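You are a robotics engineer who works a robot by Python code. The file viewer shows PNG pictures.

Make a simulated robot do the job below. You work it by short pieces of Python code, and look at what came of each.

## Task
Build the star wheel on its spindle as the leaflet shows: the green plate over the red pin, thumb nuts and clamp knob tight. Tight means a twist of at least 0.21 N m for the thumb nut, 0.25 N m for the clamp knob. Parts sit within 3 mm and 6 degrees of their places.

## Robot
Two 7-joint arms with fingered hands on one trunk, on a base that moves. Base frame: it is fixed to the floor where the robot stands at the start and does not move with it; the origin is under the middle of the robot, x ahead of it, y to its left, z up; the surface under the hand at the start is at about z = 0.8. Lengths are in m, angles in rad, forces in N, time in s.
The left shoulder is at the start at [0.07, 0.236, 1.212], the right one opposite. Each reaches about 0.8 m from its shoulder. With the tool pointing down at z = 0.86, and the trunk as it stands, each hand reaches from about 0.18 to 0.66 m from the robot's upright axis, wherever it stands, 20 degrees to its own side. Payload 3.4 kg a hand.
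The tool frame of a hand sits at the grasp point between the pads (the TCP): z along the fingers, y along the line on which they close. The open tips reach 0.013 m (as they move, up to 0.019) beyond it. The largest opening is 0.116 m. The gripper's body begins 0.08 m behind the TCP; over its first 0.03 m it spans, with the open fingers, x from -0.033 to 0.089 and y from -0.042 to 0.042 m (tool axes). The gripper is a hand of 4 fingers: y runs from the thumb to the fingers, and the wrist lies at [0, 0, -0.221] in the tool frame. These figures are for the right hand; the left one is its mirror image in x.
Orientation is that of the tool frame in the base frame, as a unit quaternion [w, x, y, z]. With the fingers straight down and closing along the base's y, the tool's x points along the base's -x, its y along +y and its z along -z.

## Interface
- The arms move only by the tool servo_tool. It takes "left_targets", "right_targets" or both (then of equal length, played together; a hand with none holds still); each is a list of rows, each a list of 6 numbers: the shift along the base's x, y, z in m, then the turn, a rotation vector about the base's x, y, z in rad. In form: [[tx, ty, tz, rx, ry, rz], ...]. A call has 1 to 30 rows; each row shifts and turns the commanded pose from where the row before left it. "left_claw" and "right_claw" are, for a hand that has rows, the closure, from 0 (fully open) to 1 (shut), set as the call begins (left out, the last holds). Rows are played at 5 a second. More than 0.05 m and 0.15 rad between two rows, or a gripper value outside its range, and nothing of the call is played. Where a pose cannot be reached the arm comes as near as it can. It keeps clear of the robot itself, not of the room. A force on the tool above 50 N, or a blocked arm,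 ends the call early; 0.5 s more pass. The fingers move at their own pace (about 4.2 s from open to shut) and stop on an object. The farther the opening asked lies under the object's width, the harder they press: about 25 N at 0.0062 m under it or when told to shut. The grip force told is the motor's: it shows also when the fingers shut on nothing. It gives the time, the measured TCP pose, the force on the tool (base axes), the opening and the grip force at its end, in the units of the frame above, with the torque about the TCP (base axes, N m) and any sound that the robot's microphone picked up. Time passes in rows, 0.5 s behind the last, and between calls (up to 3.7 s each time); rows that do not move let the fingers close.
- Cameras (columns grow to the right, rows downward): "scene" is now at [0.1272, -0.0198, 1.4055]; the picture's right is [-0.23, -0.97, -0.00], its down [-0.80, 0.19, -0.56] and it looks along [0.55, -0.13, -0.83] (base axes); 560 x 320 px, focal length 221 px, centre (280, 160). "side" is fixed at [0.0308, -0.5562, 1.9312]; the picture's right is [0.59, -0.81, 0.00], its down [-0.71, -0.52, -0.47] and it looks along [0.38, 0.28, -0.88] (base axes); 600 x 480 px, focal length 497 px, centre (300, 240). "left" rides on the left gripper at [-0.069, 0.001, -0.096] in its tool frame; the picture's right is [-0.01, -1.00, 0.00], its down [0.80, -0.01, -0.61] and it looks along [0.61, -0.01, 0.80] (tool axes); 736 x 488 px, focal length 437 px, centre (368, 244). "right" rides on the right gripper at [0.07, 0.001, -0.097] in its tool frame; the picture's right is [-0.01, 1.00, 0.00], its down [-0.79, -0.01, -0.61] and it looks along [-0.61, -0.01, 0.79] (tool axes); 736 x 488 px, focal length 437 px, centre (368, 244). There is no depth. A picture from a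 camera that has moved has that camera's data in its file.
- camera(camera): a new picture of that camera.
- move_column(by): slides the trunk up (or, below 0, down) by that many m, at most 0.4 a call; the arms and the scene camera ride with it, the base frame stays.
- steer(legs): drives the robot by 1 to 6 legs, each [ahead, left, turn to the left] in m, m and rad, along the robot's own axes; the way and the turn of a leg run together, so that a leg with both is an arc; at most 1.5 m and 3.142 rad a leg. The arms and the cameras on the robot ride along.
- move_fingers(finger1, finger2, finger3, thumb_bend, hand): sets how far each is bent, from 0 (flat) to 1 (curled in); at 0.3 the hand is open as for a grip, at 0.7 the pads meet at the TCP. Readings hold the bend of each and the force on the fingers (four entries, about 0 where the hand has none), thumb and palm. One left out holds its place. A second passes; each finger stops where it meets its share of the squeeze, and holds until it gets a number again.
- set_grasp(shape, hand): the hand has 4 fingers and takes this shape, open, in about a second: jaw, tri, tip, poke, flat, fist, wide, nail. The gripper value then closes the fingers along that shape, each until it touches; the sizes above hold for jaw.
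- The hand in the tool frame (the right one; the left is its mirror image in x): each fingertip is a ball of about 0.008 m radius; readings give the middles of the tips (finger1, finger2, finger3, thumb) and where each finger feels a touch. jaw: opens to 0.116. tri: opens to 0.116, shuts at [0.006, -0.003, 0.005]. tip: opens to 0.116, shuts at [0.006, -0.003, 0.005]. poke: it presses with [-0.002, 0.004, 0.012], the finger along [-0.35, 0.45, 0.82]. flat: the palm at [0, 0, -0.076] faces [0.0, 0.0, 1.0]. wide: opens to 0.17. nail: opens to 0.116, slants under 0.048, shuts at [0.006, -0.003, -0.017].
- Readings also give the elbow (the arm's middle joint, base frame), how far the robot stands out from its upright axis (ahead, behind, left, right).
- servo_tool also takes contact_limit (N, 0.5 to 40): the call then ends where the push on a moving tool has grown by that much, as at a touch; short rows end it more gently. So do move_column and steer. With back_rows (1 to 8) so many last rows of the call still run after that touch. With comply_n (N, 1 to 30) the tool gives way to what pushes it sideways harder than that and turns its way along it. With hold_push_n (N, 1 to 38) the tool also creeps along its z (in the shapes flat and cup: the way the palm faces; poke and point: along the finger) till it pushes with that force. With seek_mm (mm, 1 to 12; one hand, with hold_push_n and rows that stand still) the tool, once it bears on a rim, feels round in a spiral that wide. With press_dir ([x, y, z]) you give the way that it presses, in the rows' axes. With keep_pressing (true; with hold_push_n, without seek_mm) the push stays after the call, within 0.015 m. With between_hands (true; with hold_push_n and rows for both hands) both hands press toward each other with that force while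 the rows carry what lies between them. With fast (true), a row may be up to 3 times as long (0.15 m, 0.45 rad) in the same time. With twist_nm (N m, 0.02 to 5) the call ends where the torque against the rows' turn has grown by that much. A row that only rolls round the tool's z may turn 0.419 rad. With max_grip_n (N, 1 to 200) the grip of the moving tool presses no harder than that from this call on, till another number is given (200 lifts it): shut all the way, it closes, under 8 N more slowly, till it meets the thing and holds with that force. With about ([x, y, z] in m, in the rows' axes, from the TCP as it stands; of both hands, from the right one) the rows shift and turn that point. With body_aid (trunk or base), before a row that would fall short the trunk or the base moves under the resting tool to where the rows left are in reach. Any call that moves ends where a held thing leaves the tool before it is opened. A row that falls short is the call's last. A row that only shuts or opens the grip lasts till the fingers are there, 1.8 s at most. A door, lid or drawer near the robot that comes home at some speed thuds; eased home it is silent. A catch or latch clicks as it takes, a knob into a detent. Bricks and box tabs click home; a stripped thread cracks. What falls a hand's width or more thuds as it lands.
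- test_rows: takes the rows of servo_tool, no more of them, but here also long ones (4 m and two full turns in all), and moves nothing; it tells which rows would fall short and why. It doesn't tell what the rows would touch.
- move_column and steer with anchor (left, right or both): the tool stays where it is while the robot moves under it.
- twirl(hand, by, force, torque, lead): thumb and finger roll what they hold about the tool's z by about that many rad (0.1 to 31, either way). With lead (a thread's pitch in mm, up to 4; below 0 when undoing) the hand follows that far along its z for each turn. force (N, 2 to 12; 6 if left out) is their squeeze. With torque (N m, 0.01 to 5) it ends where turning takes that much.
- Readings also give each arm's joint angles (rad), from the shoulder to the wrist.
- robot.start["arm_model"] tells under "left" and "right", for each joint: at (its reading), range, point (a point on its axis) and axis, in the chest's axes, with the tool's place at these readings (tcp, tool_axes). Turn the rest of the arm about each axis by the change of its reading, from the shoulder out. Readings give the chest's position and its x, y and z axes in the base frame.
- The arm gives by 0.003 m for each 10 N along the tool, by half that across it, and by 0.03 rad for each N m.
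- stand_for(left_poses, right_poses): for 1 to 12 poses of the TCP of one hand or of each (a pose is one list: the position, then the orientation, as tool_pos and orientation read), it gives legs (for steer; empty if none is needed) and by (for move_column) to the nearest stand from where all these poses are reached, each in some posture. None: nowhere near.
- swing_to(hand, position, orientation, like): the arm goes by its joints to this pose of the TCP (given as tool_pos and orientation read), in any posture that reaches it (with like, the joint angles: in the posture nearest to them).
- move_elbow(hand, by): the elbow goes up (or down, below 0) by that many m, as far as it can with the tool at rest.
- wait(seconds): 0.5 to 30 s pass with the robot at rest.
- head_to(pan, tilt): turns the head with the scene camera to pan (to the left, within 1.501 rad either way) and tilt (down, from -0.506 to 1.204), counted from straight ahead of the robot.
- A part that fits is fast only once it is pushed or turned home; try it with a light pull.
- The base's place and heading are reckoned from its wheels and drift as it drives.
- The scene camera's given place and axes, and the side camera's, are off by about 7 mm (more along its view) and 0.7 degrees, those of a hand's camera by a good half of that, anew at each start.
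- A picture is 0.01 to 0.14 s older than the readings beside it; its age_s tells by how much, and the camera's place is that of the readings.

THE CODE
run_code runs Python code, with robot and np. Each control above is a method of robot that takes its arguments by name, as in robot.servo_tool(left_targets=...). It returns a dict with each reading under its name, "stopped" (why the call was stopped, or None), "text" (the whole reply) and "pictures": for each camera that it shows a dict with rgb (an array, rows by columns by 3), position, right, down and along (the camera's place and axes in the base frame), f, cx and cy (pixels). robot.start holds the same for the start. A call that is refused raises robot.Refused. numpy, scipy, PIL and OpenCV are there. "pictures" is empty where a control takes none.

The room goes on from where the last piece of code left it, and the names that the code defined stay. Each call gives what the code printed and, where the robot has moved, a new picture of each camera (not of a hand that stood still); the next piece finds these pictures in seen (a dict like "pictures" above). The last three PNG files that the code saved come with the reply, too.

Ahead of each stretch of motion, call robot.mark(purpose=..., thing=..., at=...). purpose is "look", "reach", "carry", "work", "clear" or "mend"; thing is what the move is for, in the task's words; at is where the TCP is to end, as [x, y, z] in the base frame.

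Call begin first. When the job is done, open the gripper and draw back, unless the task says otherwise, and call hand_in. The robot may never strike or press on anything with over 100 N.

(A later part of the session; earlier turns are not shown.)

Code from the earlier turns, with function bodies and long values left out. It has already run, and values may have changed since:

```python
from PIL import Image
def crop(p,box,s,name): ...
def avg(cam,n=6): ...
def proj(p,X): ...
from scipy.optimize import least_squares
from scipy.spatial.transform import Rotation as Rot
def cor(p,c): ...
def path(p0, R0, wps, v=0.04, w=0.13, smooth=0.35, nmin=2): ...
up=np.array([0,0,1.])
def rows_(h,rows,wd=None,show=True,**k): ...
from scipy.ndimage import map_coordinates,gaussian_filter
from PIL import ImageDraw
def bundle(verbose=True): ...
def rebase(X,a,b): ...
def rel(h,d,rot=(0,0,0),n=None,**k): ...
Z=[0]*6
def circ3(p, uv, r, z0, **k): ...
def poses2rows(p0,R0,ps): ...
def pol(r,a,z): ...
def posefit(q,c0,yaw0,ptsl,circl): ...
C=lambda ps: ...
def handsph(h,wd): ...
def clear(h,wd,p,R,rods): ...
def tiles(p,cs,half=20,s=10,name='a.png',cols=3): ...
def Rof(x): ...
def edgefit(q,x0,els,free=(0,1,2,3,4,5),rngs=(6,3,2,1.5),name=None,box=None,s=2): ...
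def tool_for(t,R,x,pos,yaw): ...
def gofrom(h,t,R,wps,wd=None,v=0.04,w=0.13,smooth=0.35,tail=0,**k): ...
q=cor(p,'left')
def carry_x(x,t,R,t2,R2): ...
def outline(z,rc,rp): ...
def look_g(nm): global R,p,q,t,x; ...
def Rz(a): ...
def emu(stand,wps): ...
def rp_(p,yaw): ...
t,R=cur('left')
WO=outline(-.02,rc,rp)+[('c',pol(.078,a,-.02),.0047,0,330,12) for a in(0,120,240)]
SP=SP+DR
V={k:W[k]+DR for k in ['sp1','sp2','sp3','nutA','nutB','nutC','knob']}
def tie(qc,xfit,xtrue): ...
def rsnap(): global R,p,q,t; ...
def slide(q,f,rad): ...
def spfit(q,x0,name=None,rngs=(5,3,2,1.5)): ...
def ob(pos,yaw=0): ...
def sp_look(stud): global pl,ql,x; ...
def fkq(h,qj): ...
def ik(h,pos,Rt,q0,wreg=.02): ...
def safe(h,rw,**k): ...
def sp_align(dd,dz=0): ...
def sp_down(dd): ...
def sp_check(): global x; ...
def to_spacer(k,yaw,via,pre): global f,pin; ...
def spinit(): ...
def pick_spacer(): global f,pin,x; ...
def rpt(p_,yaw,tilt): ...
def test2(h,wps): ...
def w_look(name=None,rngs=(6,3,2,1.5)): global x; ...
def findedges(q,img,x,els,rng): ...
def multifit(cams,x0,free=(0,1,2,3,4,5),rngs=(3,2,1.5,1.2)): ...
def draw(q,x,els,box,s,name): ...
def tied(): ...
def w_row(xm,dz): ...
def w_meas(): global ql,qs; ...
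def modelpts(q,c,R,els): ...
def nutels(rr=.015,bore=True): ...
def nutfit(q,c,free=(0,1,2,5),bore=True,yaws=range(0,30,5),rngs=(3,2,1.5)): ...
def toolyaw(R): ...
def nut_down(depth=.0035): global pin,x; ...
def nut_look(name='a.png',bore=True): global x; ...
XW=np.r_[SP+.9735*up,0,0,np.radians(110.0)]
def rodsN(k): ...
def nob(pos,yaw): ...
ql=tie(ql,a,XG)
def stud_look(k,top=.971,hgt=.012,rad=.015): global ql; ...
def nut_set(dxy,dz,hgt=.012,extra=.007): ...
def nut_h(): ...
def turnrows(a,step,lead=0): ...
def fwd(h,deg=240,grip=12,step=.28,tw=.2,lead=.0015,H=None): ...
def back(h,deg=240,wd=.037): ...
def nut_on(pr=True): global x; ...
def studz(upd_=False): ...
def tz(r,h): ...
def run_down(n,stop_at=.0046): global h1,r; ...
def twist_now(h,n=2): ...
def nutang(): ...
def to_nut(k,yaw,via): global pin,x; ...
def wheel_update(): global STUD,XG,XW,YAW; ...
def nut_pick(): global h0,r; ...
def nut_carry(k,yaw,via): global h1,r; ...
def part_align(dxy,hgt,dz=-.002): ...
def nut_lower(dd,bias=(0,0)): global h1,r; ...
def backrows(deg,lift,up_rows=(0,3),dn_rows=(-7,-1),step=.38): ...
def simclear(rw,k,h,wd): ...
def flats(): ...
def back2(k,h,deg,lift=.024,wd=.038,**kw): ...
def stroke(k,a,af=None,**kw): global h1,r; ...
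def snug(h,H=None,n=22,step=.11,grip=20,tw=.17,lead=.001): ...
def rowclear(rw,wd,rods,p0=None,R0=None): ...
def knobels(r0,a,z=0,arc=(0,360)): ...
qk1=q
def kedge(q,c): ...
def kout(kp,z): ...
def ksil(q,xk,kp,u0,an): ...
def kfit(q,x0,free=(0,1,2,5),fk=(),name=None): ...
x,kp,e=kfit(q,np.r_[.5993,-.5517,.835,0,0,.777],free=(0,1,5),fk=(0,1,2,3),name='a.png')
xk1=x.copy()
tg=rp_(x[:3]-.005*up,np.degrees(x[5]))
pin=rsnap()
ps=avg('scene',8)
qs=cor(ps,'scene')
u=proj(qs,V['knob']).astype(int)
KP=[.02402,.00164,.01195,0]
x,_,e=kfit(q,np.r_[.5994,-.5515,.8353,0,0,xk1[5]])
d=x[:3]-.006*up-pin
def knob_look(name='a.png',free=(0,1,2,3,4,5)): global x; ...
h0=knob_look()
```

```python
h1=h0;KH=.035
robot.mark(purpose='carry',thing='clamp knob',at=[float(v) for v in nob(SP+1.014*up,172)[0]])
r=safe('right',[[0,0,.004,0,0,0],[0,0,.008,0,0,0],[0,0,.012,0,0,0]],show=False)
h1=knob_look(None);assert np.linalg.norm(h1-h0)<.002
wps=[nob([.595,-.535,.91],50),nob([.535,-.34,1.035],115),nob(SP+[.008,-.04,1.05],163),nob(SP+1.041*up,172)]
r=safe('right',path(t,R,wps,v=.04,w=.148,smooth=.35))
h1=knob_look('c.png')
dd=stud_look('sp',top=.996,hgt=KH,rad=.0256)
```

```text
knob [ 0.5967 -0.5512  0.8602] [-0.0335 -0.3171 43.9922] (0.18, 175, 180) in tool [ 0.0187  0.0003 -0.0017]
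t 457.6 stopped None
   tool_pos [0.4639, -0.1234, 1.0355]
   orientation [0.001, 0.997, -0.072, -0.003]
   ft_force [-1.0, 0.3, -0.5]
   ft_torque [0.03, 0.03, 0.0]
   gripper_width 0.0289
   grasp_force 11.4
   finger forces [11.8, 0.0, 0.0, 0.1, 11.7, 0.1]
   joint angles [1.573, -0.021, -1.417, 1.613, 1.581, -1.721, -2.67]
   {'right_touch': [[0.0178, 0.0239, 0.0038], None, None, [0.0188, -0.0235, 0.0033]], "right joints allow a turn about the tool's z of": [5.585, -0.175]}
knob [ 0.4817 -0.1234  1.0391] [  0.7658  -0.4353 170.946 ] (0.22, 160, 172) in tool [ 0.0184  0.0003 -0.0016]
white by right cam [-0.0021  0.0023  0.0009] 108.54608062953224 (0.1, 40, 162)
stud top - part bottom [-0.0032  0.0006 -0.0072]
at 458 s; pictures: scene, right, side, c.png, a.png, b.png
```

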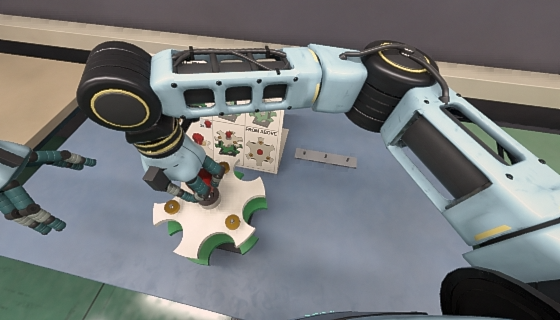

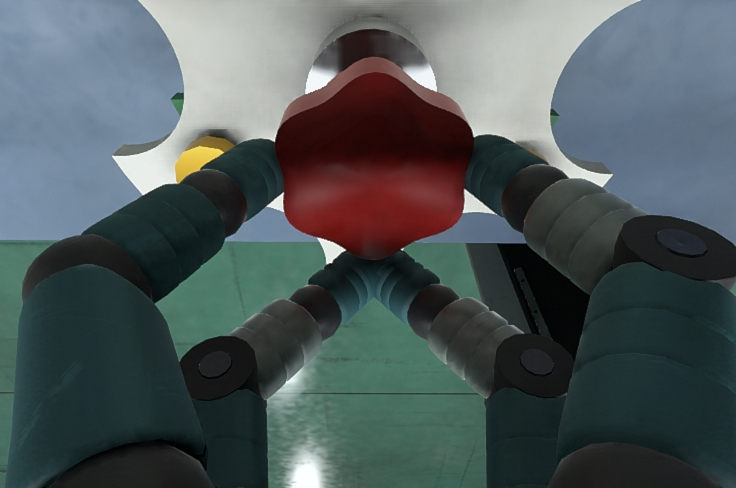

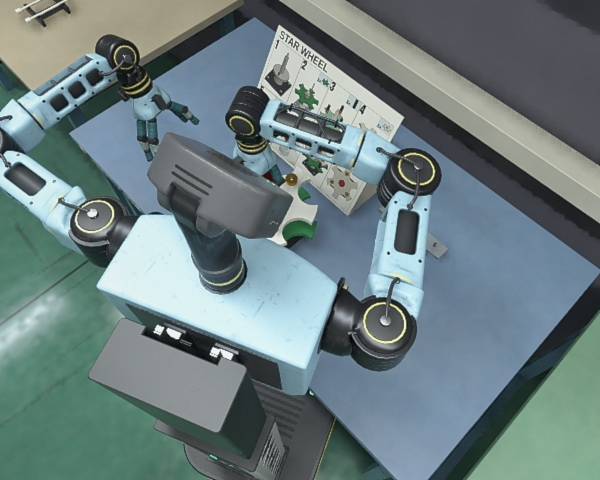

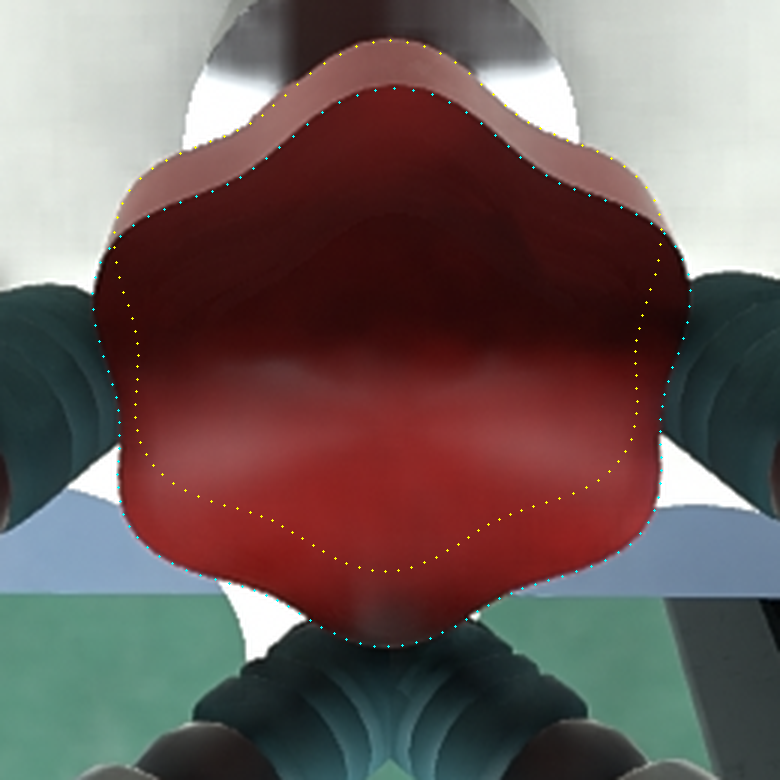

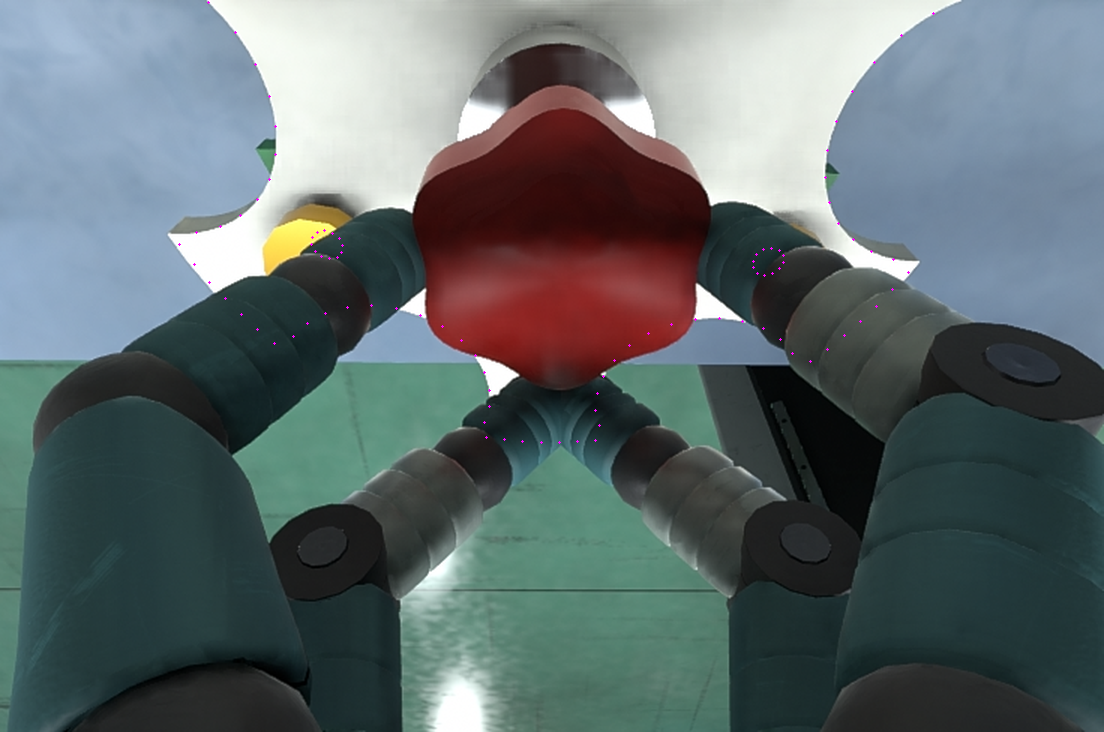

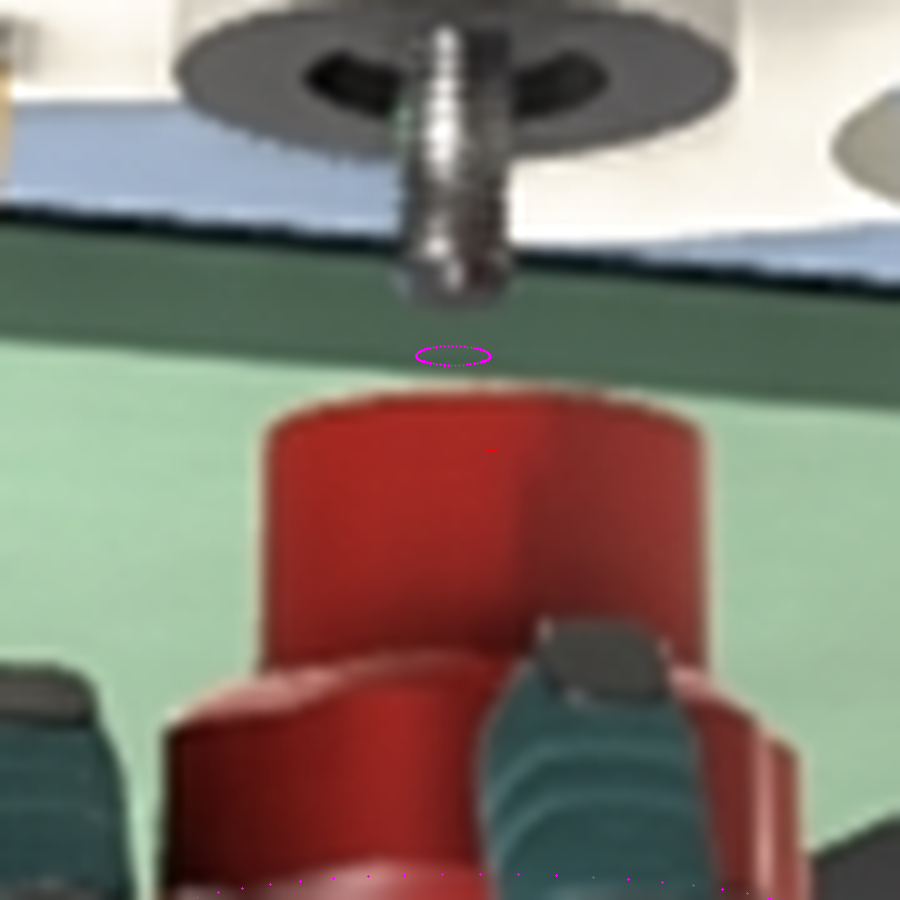

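```python
r=safe('right',[[-.0018,.0005,-.004,0,0,0],[-.0007,.0002,-.004,0,0,0]],show=False)
h1=knob_look('c.png')
dd=stud_look('sp',top=.991,hgt=KH,rad=.0256);print(np.degrees(R[:,2][:2]))
```

```text
knob [ 0.4793 -0.1245  1.0315] [  0.765   -0.1636 171.121 ] (0.21, 159, 168) in tool [ 0.0185  0.0003 -0.0016]
white by right cam [-0.0016  0.0006  0.0007] 108.38030539200157 (0.25, 45, 162)
stud top - part bottom [-0.0001 -0.0001 -0.0048]
[-0.2822  0.1194]
at 459 s; pictures: scene, right, side, c.png, a.png, b.png
```

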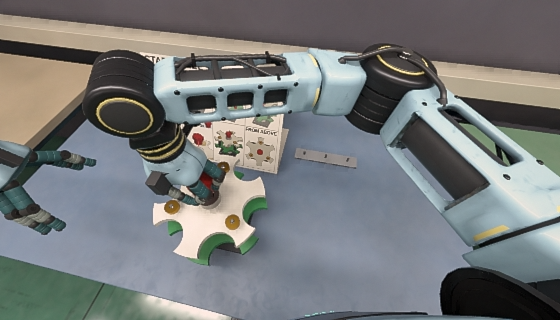

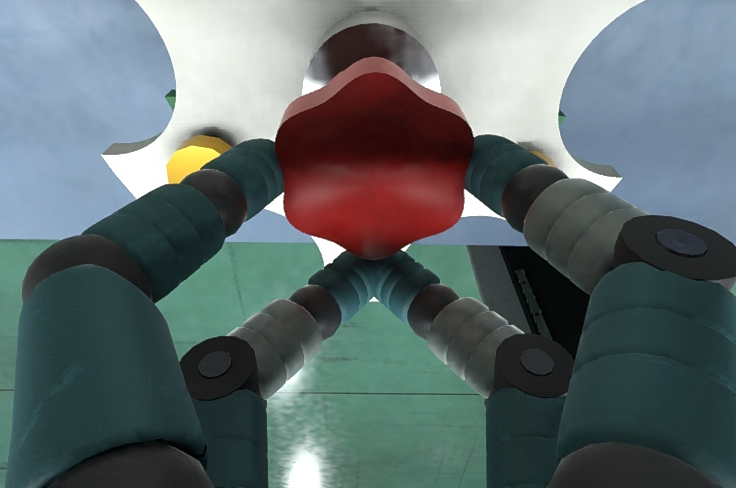

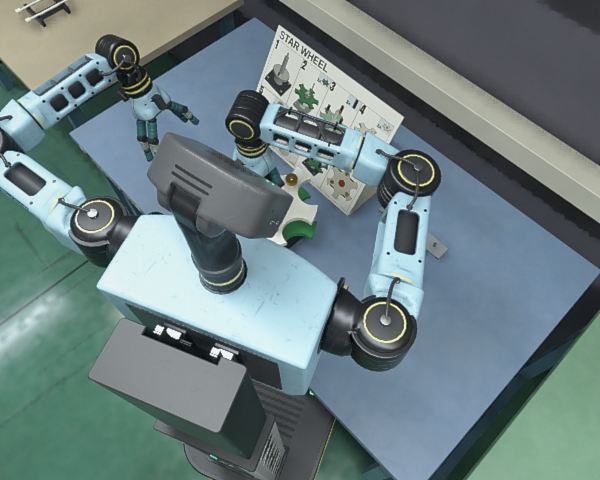

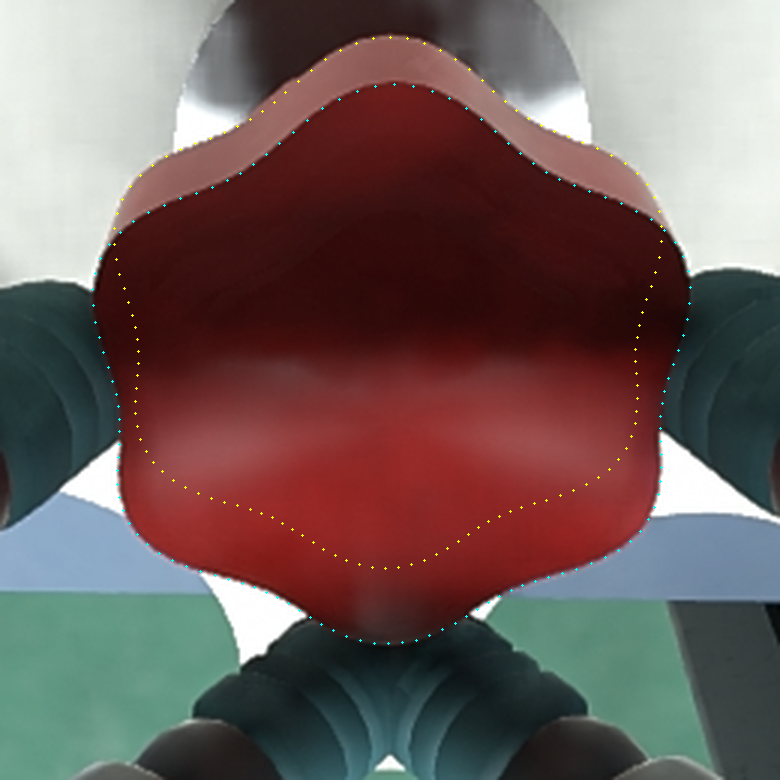

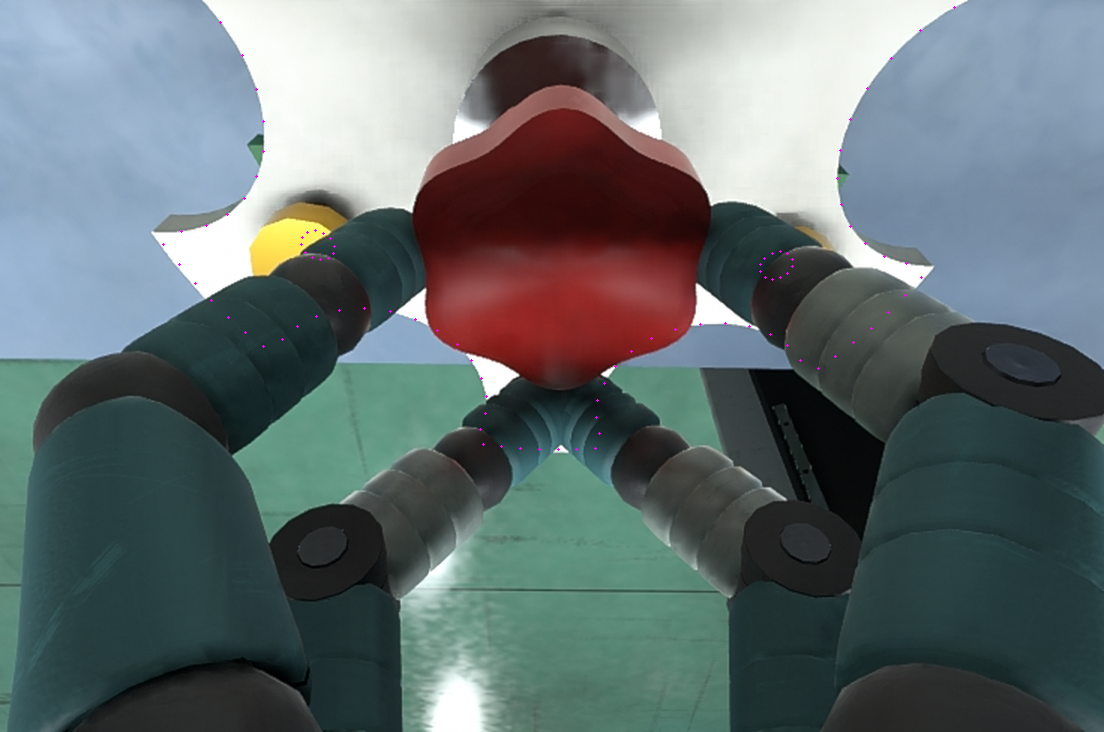

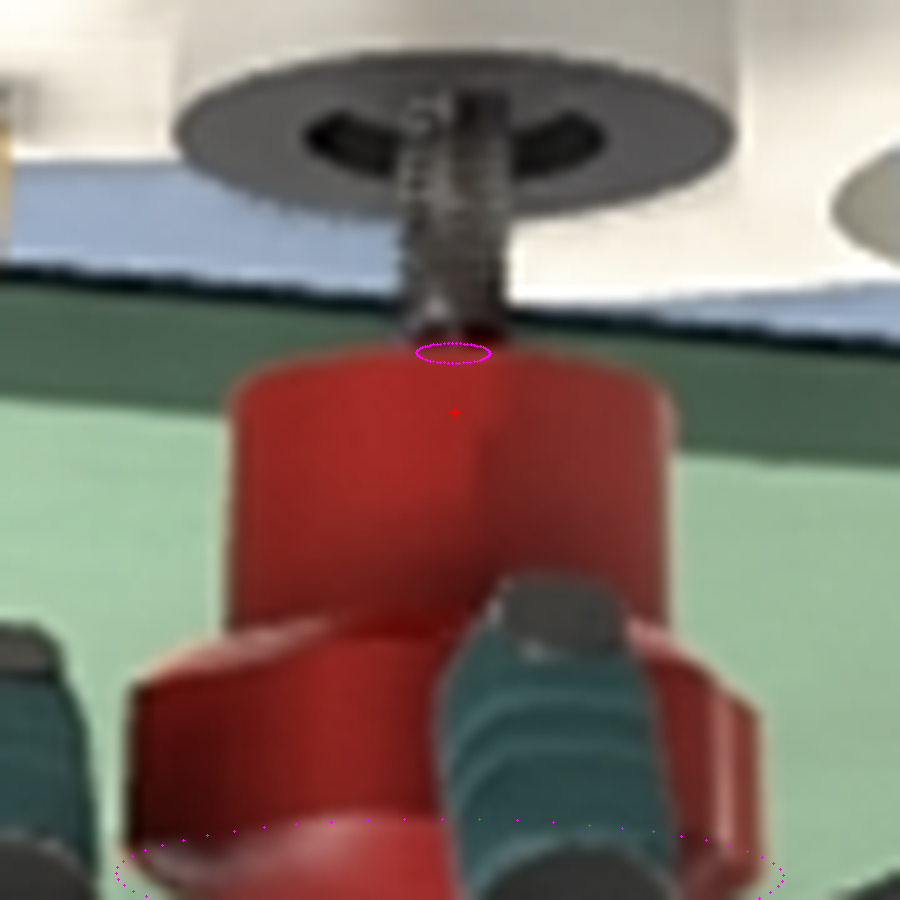

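```python
r=safe('right',[[0.0001,.0001,-.002,0,0,0]]+[[0,0,-.0021,0,0,0]]*10,contact_limit=3.5)
h1=knob_look('c.png')
def knob_gap(name='b.png'):
    xg,e=edgefit(q,XW,WO,free=(0,1,2,5),rngs=(9,4,2,1.5));g=x[2]-KH-(xg[2]-XW[2]+.9735)
    print('gap to hub',round(g,4),'off axis',(x[:2]-xg[:2]).round(4),e)
    if name:
        pl=avg('left',4);u=proj(ql,SP+.985*up).astype(int);crop(pl,(u[0]-50,u[1]-45,u[0]+50,u[1]+45),9,name)
    return g
knob_gap();print(XW)
```

```text
t 461.7 stopped stopped in row 10 (right hand): the force on the tool changed by as much as was asked; the commanded pose now lies on the row's line, as far along as the tool got
   tool_pos [0.4612, -0.1224, 1.0129]
   orientation [0.0, 0.997, -0.073, -0.003]
   ft_force [0.7, -1.1, 0.4]
   ft_torque [-0.01, 0.0, -0.02]
   gripper_width 0.0287
   grasp_force 12.2
   finger forces [12.5, 0.0, 0.0, 0.0, 10.8, 0.0]
   joint angles [1.532, -0.019, -1.454, 1.627, 1.541, -1.688, -2.665]
   {'right_touch': [[0.0187, 0.0233, 0.0033], None, None, [0.0191, -0.0241, 0.0037]], "right joints allow a turn about the tool's z of": [5.76, -0.175], 'stopped in row 10 (right hand)': "the force on the tool changed by as much as was asked; the commanded pose now lies on the row's line, as far along as the tool got"}
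knob [ 0.48   -0.1245  1.017 ] [  0.1007  -0.1439 171.069 ] (0.33, 145, 180) in tool [ 0.0186  0.0001 -0.0016]
gap to hub 0.0063 off axis [ 0.0002 -0.0004] (0.26, 50, 162)
[ 0.4809 -0.1247  0.9735  0.      0.      1.8948]
at 462 s; pictures: scene, right, side, c.png, b.png
```

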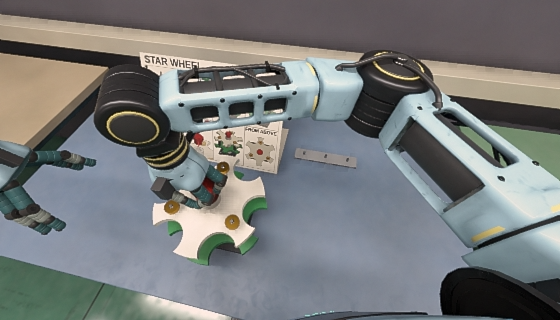

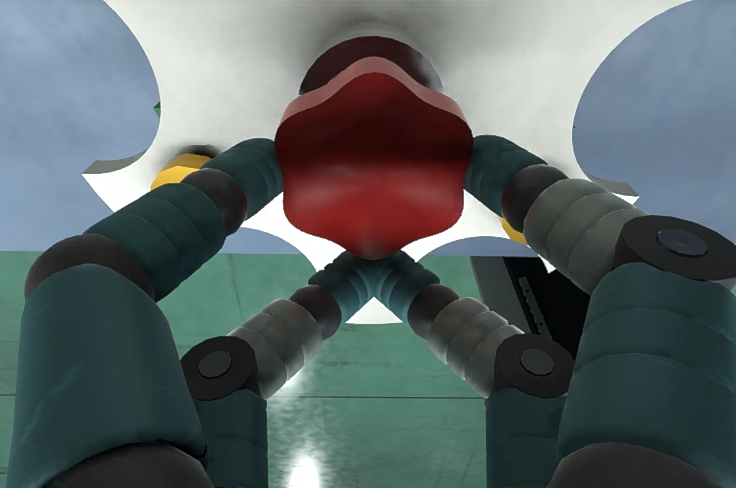

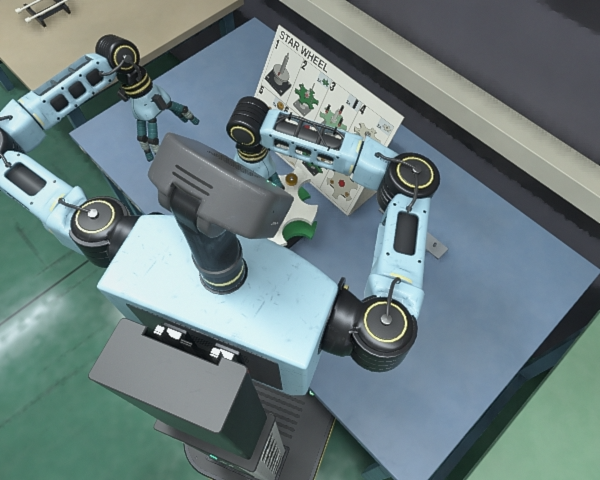

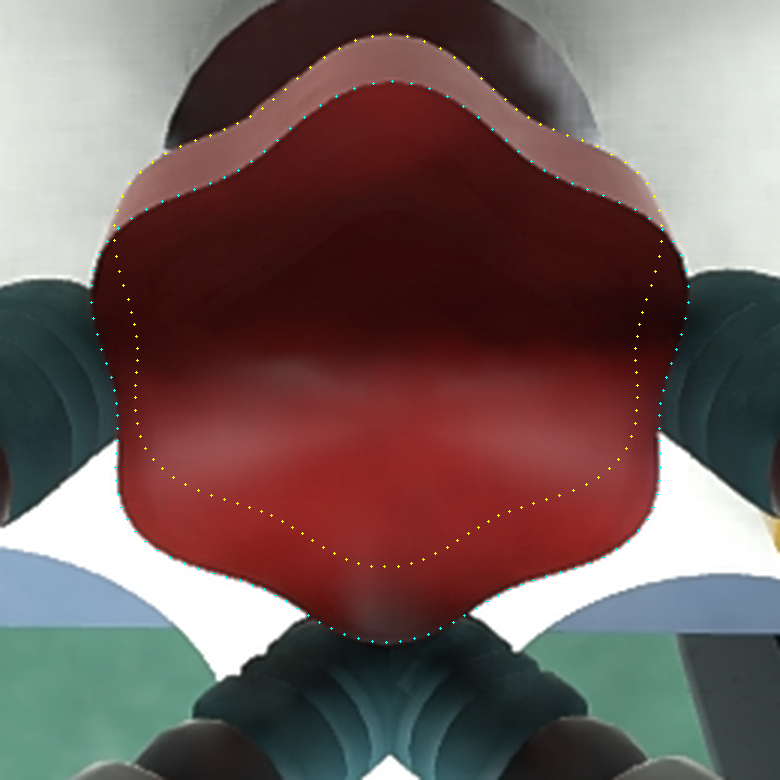

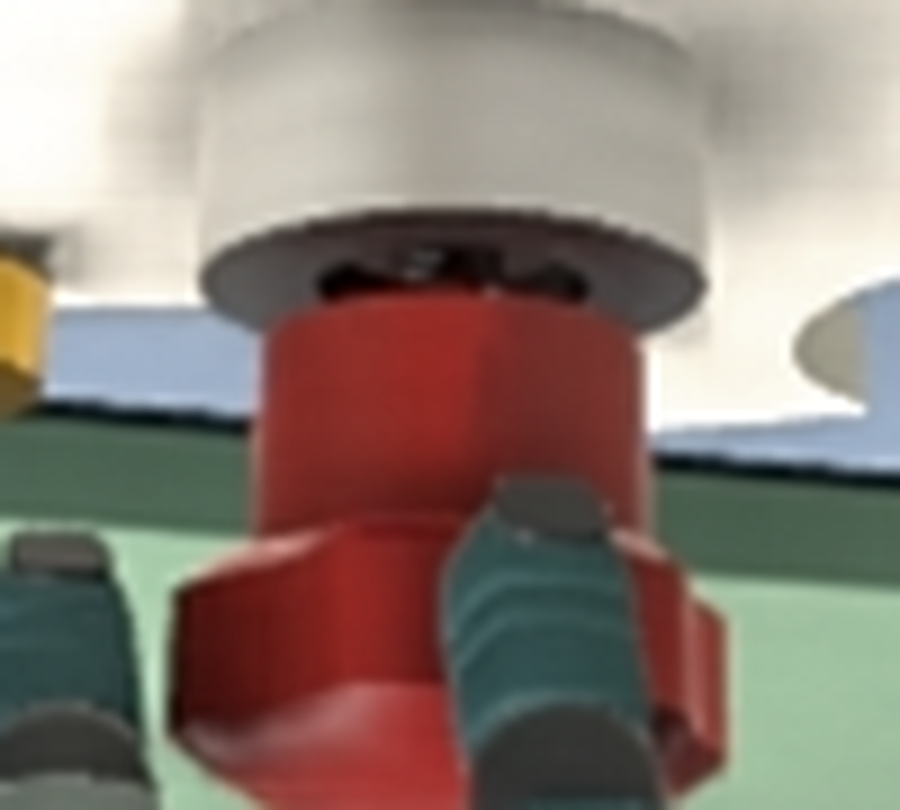

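```python
def boss_row():
    pl=avg('left',4);u=proj(ql,SP+.985*up).astype(int);im=pl['rgb'].astype(float);w=im[u[1]-24:u[1]+2,u[0]-6:u[0]+1,0].mean(1)-im[u[1]-24:u[1]+2,u[0]-6:u[0]+1,1].mean(1)
    lv=np.median(w[-8:])*.6;k=len(w)-1-np.argmax(w[::-1]<lv);crop(pl,(u[0]-50,u[1]-45,u[0]+50,u[1]+45),9,'b.png')
    return round(float(k+(lv-w[k])/(w[min(k+1,len(w)-1)]-w[k]+1e-9)),2)
B0=boss_row();print(B0)
robot.mark(purpose='work',thing='clamp knob',at=[float(v) for v in t-.006*up])
r=rows_('right',[[0,0,0,0,0,-.08]]+[[0,0,0,0,0,-.149]]*17,about=[float(v) for v in R@h1],hold_push_n=2,twist_nm=.25)
h1=knob_look('c.png',free=(0,1,2,5));b=boss_row();print(b,(B0-b)/1.33,tz(r,h1))
assert not r['stopped'] and np.linalg.norm(h1-h0)<.003
r=rows_('right',turnrows(-np.radians(163),.28,.0015),about=[float(v) for v in R@h1],fast=True,twist_nm=.2)
h1=knob_look('c.png',free=(0,1,2,5));b=boss_row();print(b,(B0-b)/1.33,tz(r,h1));knob_gap(None)
```

```text
10.97
t 466.1 stopped None
   tool_pos [0.4971, -0.1186, 1.0127]
   orientation [0.0, -0.191, 0.982, -0.001]
   ft_force [0.0, -1.0, 1.7]
   ft_torque [-0.04, 0.0, 0.07]
   gripper_width 0.0287
   grasp_force 11.8
   finger forces [11.5, 0.0, 0.1, 0.0, 12.7, 0.0]
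   joint angles [1.445, -0.028, -1.368, 1.52, 1.429, -1.768, -0.175]
   {'right_touch': [[0.0178, 0.0234, 0.0034], None, None, [0.0193, -0.0237, 0.0049]], "right joints allow a turn about the tool's z of": [3.142, -2.793]}
knob [ 0.4797 -0.1246  1.0175] [-0.4075  0.268  21.5129] (0.2, 163, 176) in tool [ 0.0188 -0.0004 -0.0021]
9.86 0.8345864661654144 0.053
t 469.1 stopped None
   tool_pos [0.4659, -0.138, 1.0114]
   orientation [-0.003, 0.943, 0.334, -0.004]
   ft_force [1.2, 1.2, 1.4]
   ft_torque [0.01, -0.04, 0.05]
   gripper_width 0.0284
   grasp_force 12.4
   finger forces [12.1, 0.0, 0.0, 0.0, 11.7, 0.0]
   joint angles [1.461, 0.03, -1.389, 1.689, 1.485, -1.754, 2.794]
   {'right_touch': [[0.0185, 0.0231, 0.0039], None, None, [0.018, -0.0245, 0.0048]], "right joints allow a turn about the tool's z of": [0.175, -5.76]}
knob [ 0.4793 -0.1249  1.0142] [   0.5346    0.1997 -141.4033] (0.61, 117, 180) in tool [ 0.0188 -0.0002 -0.0017]
9.64 1.0 0.047
gap to hub 0.0043 off axis [ 0.0004 -0.0006] (0.49, 62, 162)
at 469 s; pictures: scene, right, side, c.png, b.png
```

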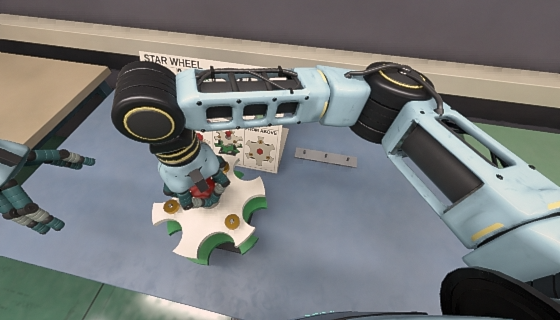

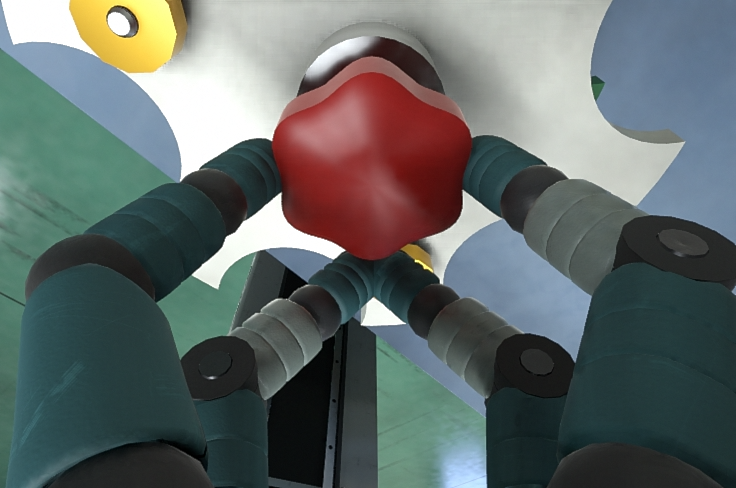

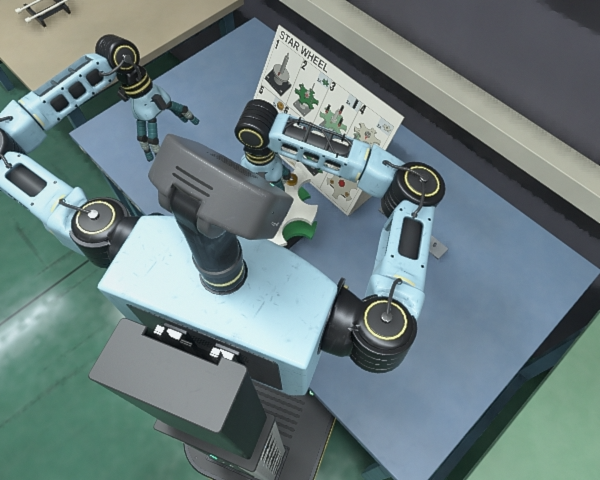

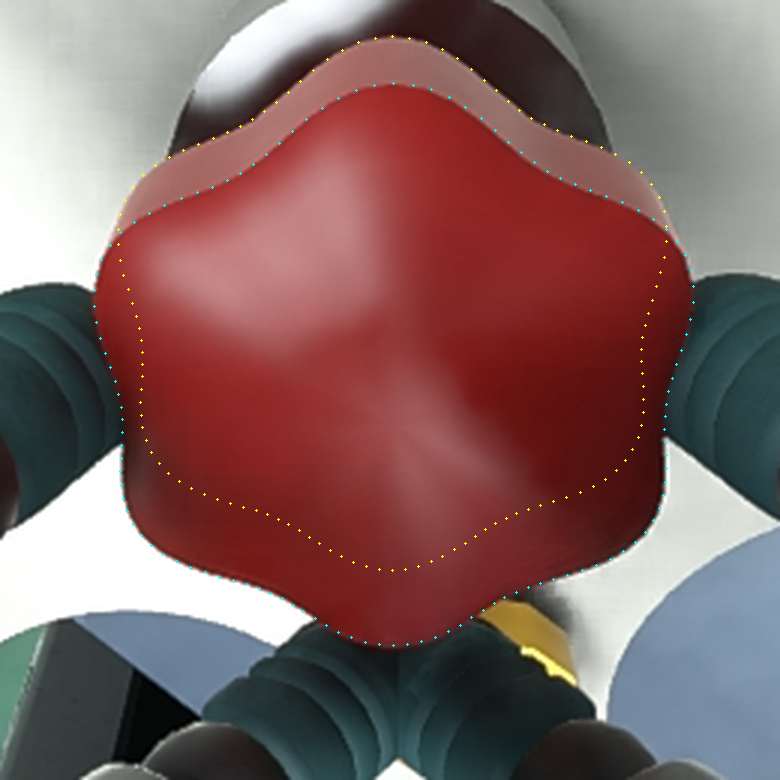

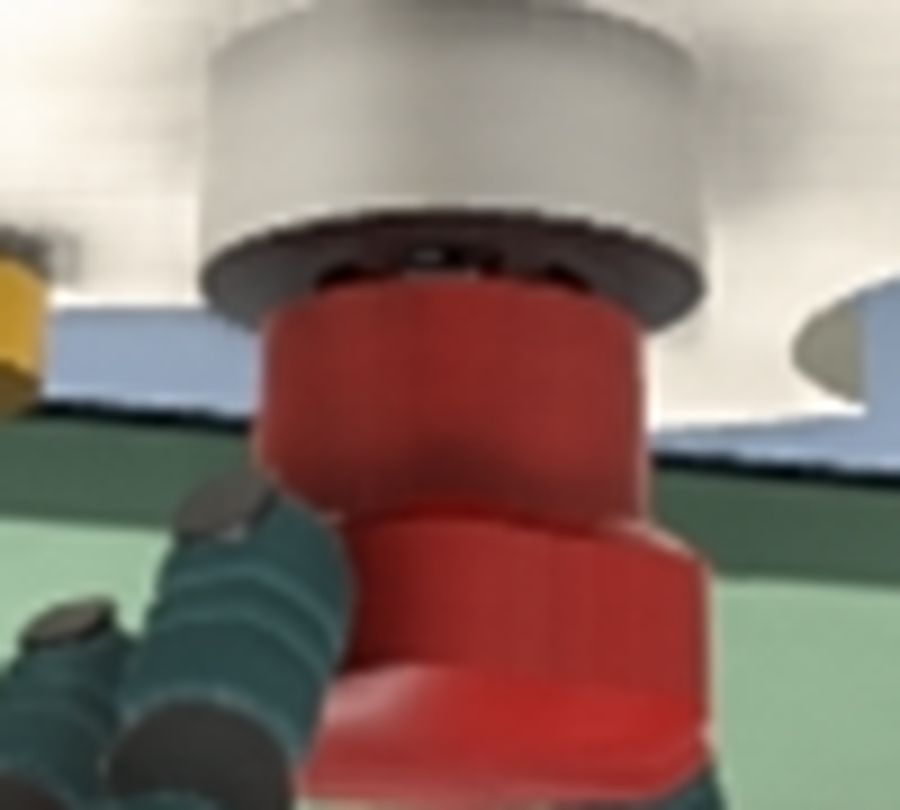

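```python
HK=np.array([.0186,0,-.0017])
def hollow(): return (np.degrees(x[5])-toolyaw(R)+30)%60-30
def knob_on(name='c.png'):
    global x
    rsnap();best=None
    for a in(0,-15,15,30):
        x_,_,e=kfit(q,np.r_[t+R@HK,0,0,np.radians(toolyaw(R)+a)])
        if best is None or e[0]<best[1][0]: best=(x_,e)
        if e[0]<.7: break
    x,_,e=kfit(q,best[0],name=name);h=R.T@(x[:3]-t);print('yaw %.0f'%toolyaw(R),'knob in tool',h,'hollow %.1f'%hollow(),e);assert e[0]<1;return h
def kback(deg):
    global r,h1
    r=rows_('right',[Z],wd=.06,show=False);ft=np.array(r['right_fingertips']);print(r['clock'],ft[:,1]);assert ft[0,1]-ft[3,1]>.073
    r=rows_('right',turnrows(np.radians(deg),.38),about=[float(v) for v in R@h1],fast=True,show=False);print('back',r['stopped'],r['right_finger forces'],r['right_joint angles'][-1])
    h1=knob_on('a.png');assert not r['stopped'] and np.linalg.norm(h1-HK)<.004 and abs(hollow())<10
def kfwd(deg,grip=12,tw=.2):
    global r,h1
    r=rows_('right',[np.r_[R@(h1-HK),0,0,0]]+[Z]*6+turnrows(-np.radians(deg),.28,.0014),wd=0.0,max_grip_n=grip,about=[float(v) for v in R@HK],fast=True,twist_nm=tw,show=False)
    h1=knob_on();b=boss_row();print('t',r['clock'],r['stopped'],r['right_ft_force'],r['right_finger forces'],'sunk mm %.2f'%((B0-b)/1.33),'twist',tz(r,h1),r['right_joint angles'][-1]);knob_gap(None)
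h1=knob_on();a=300+hollow();kback(a);kfwd(a)
```

```text
yaw -141 knob in tool [ 0.0188 -0.0003 -0.0018] hollow -0.0 (0.56, 124, 180)
470.6 [ 0.0395  0.0368 -0.0374 -0.0382]
back None [0.1, 0.0, 0.0, 0.1, 0.0, 0.1] -2.443
yaw -201 knob in tool [ 0.0185 -0.0011 -0.0022] hollow 0.1 (0.24, 154, 180)
yaw -141 knob in tool [ 0.019   0.0005 -0.0022] hollow 29.6 (0.51, 106, 180)
t 480.4 None [-1.3, -0.9, 0.3] [11.9, 0.0, 0.1, 0.0, 12.2, 0.0] sunk mm 2.11 twist 0.049 2.794
gap to hub 0.0053 off axis [0.0006 0.0011] (0.35, 40, 162)
at 480 s; pictures: scene, side, a.png, c.png, b.png
```

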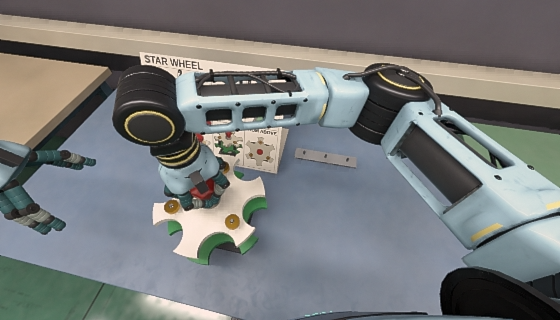

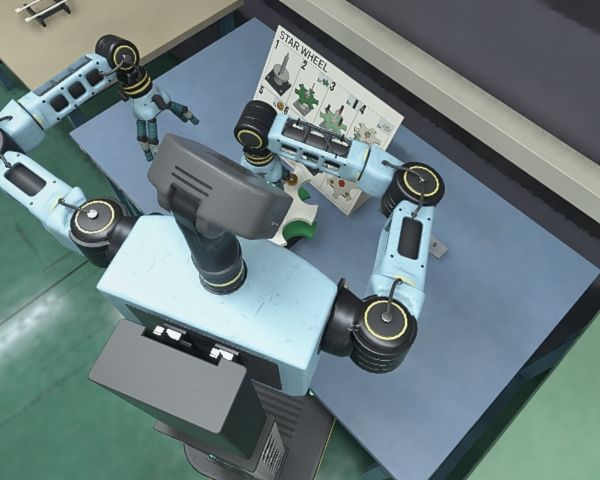

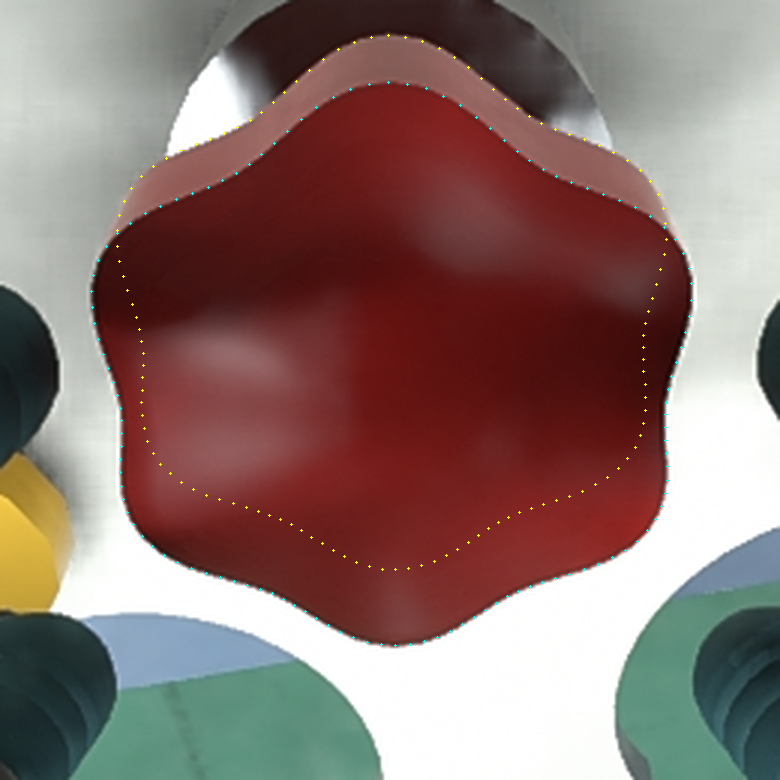

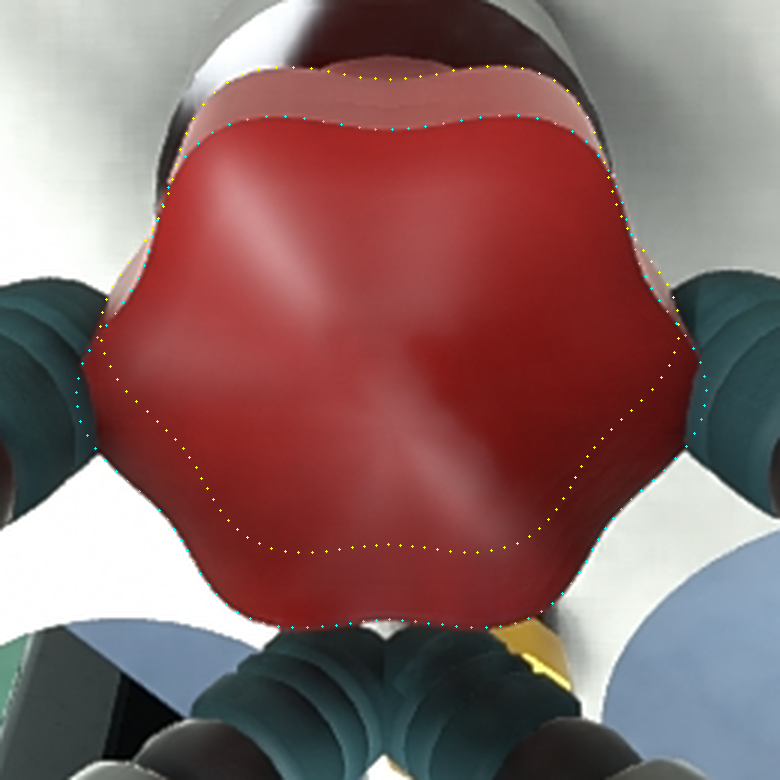

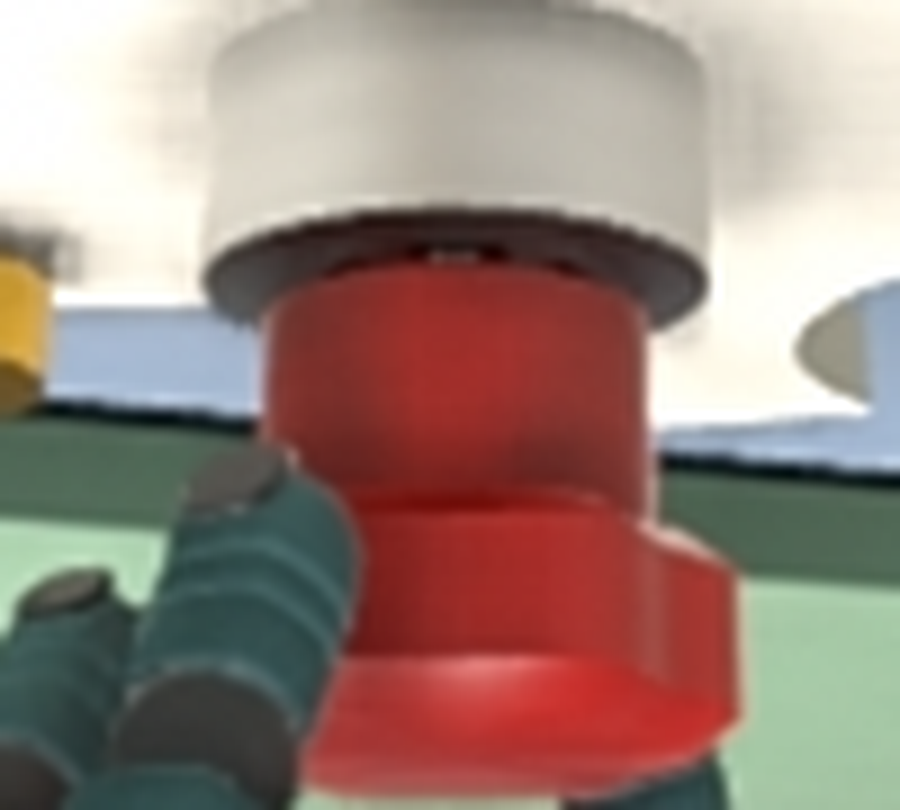

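```python
def kfwd(deg,grip=12,tw=.2):
    global r,h1
    tr=turnrows(-np.radians(deg),.315,.0014)
    r=rows_('right',[np.r_[R@(h1-HK),0,0,0]]+[Z]*min(10,29-len(tr))+tr,wd=0.0,max_grip_n=grip,about=[float(v) for v in R@HK],fast=True,twist_nm=tw,show=False)
    h1=knob_on();b=boss_row();print('t',r['clock'],r['stopped'],r['right_ft_force'],r['right_finger forces'],'sunk mm %.2f'%((B0-b)/1.33),'twist',tz(r,h1),r['right_joint angles'][-1]);knob_gap(None)
kback(323);kfwd(323);assert not r['stopped']
a=300+hollow();a=a if a<323 else a-60
kback(a);kfwd(a)
```

```text
481.8 [ 0.0376  0.0374 -0.0384 -0.0379]
back None [0.0, 0.0, 0.0, 0.0, 0.0, 0.0] -2.84
yaw -178 knob in tool [ 0.0184  0.001  -0.0027] hollow 6.6 (0.24, 152, 180)
yaw -141 knob in tool [ 0.0187  0.0002 -0.0022] hollow 8.5 (0.42, 129, 180)
t 492.4 None [0.2, 2.1, 0.0] [10.3, 0.0, 0.0, 0.0, 12.4, 0.0] sunk mm 2.50 twist 0.001 2.798
gap to hub 0.0024 off axis [0.0005 0.    ] (0.33, 52, 162)
493.8 [ 0.0377  0.038  -0.0369 -0.0388]
back None [0.0, 0.0, 0.1, 0.0, 0.0, 0.0] -2.595
yaw -192 knob in tool [ 0.0185  0.0009 -0.0008] hollow -0.5 (0.25, 152, 180)
yaw -141 knob in tool [ 0.0194 -0.0002 -0.0031] hollow 2.5 (0.48, 128, 180)
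t 504.3 None [-0.4, 3.3, 1.9] [11.3, 0.0, 0.1, 0.0, 13.9, 0.1] sunk mm 5.09 twist 0.066 2.8
gap to hub 0.0012 off axis [ 0.0005 -0.    ] (0.4, 56, 162)
at 504 s; pictures: scene, right, side, a.png, c.png, b.png
```

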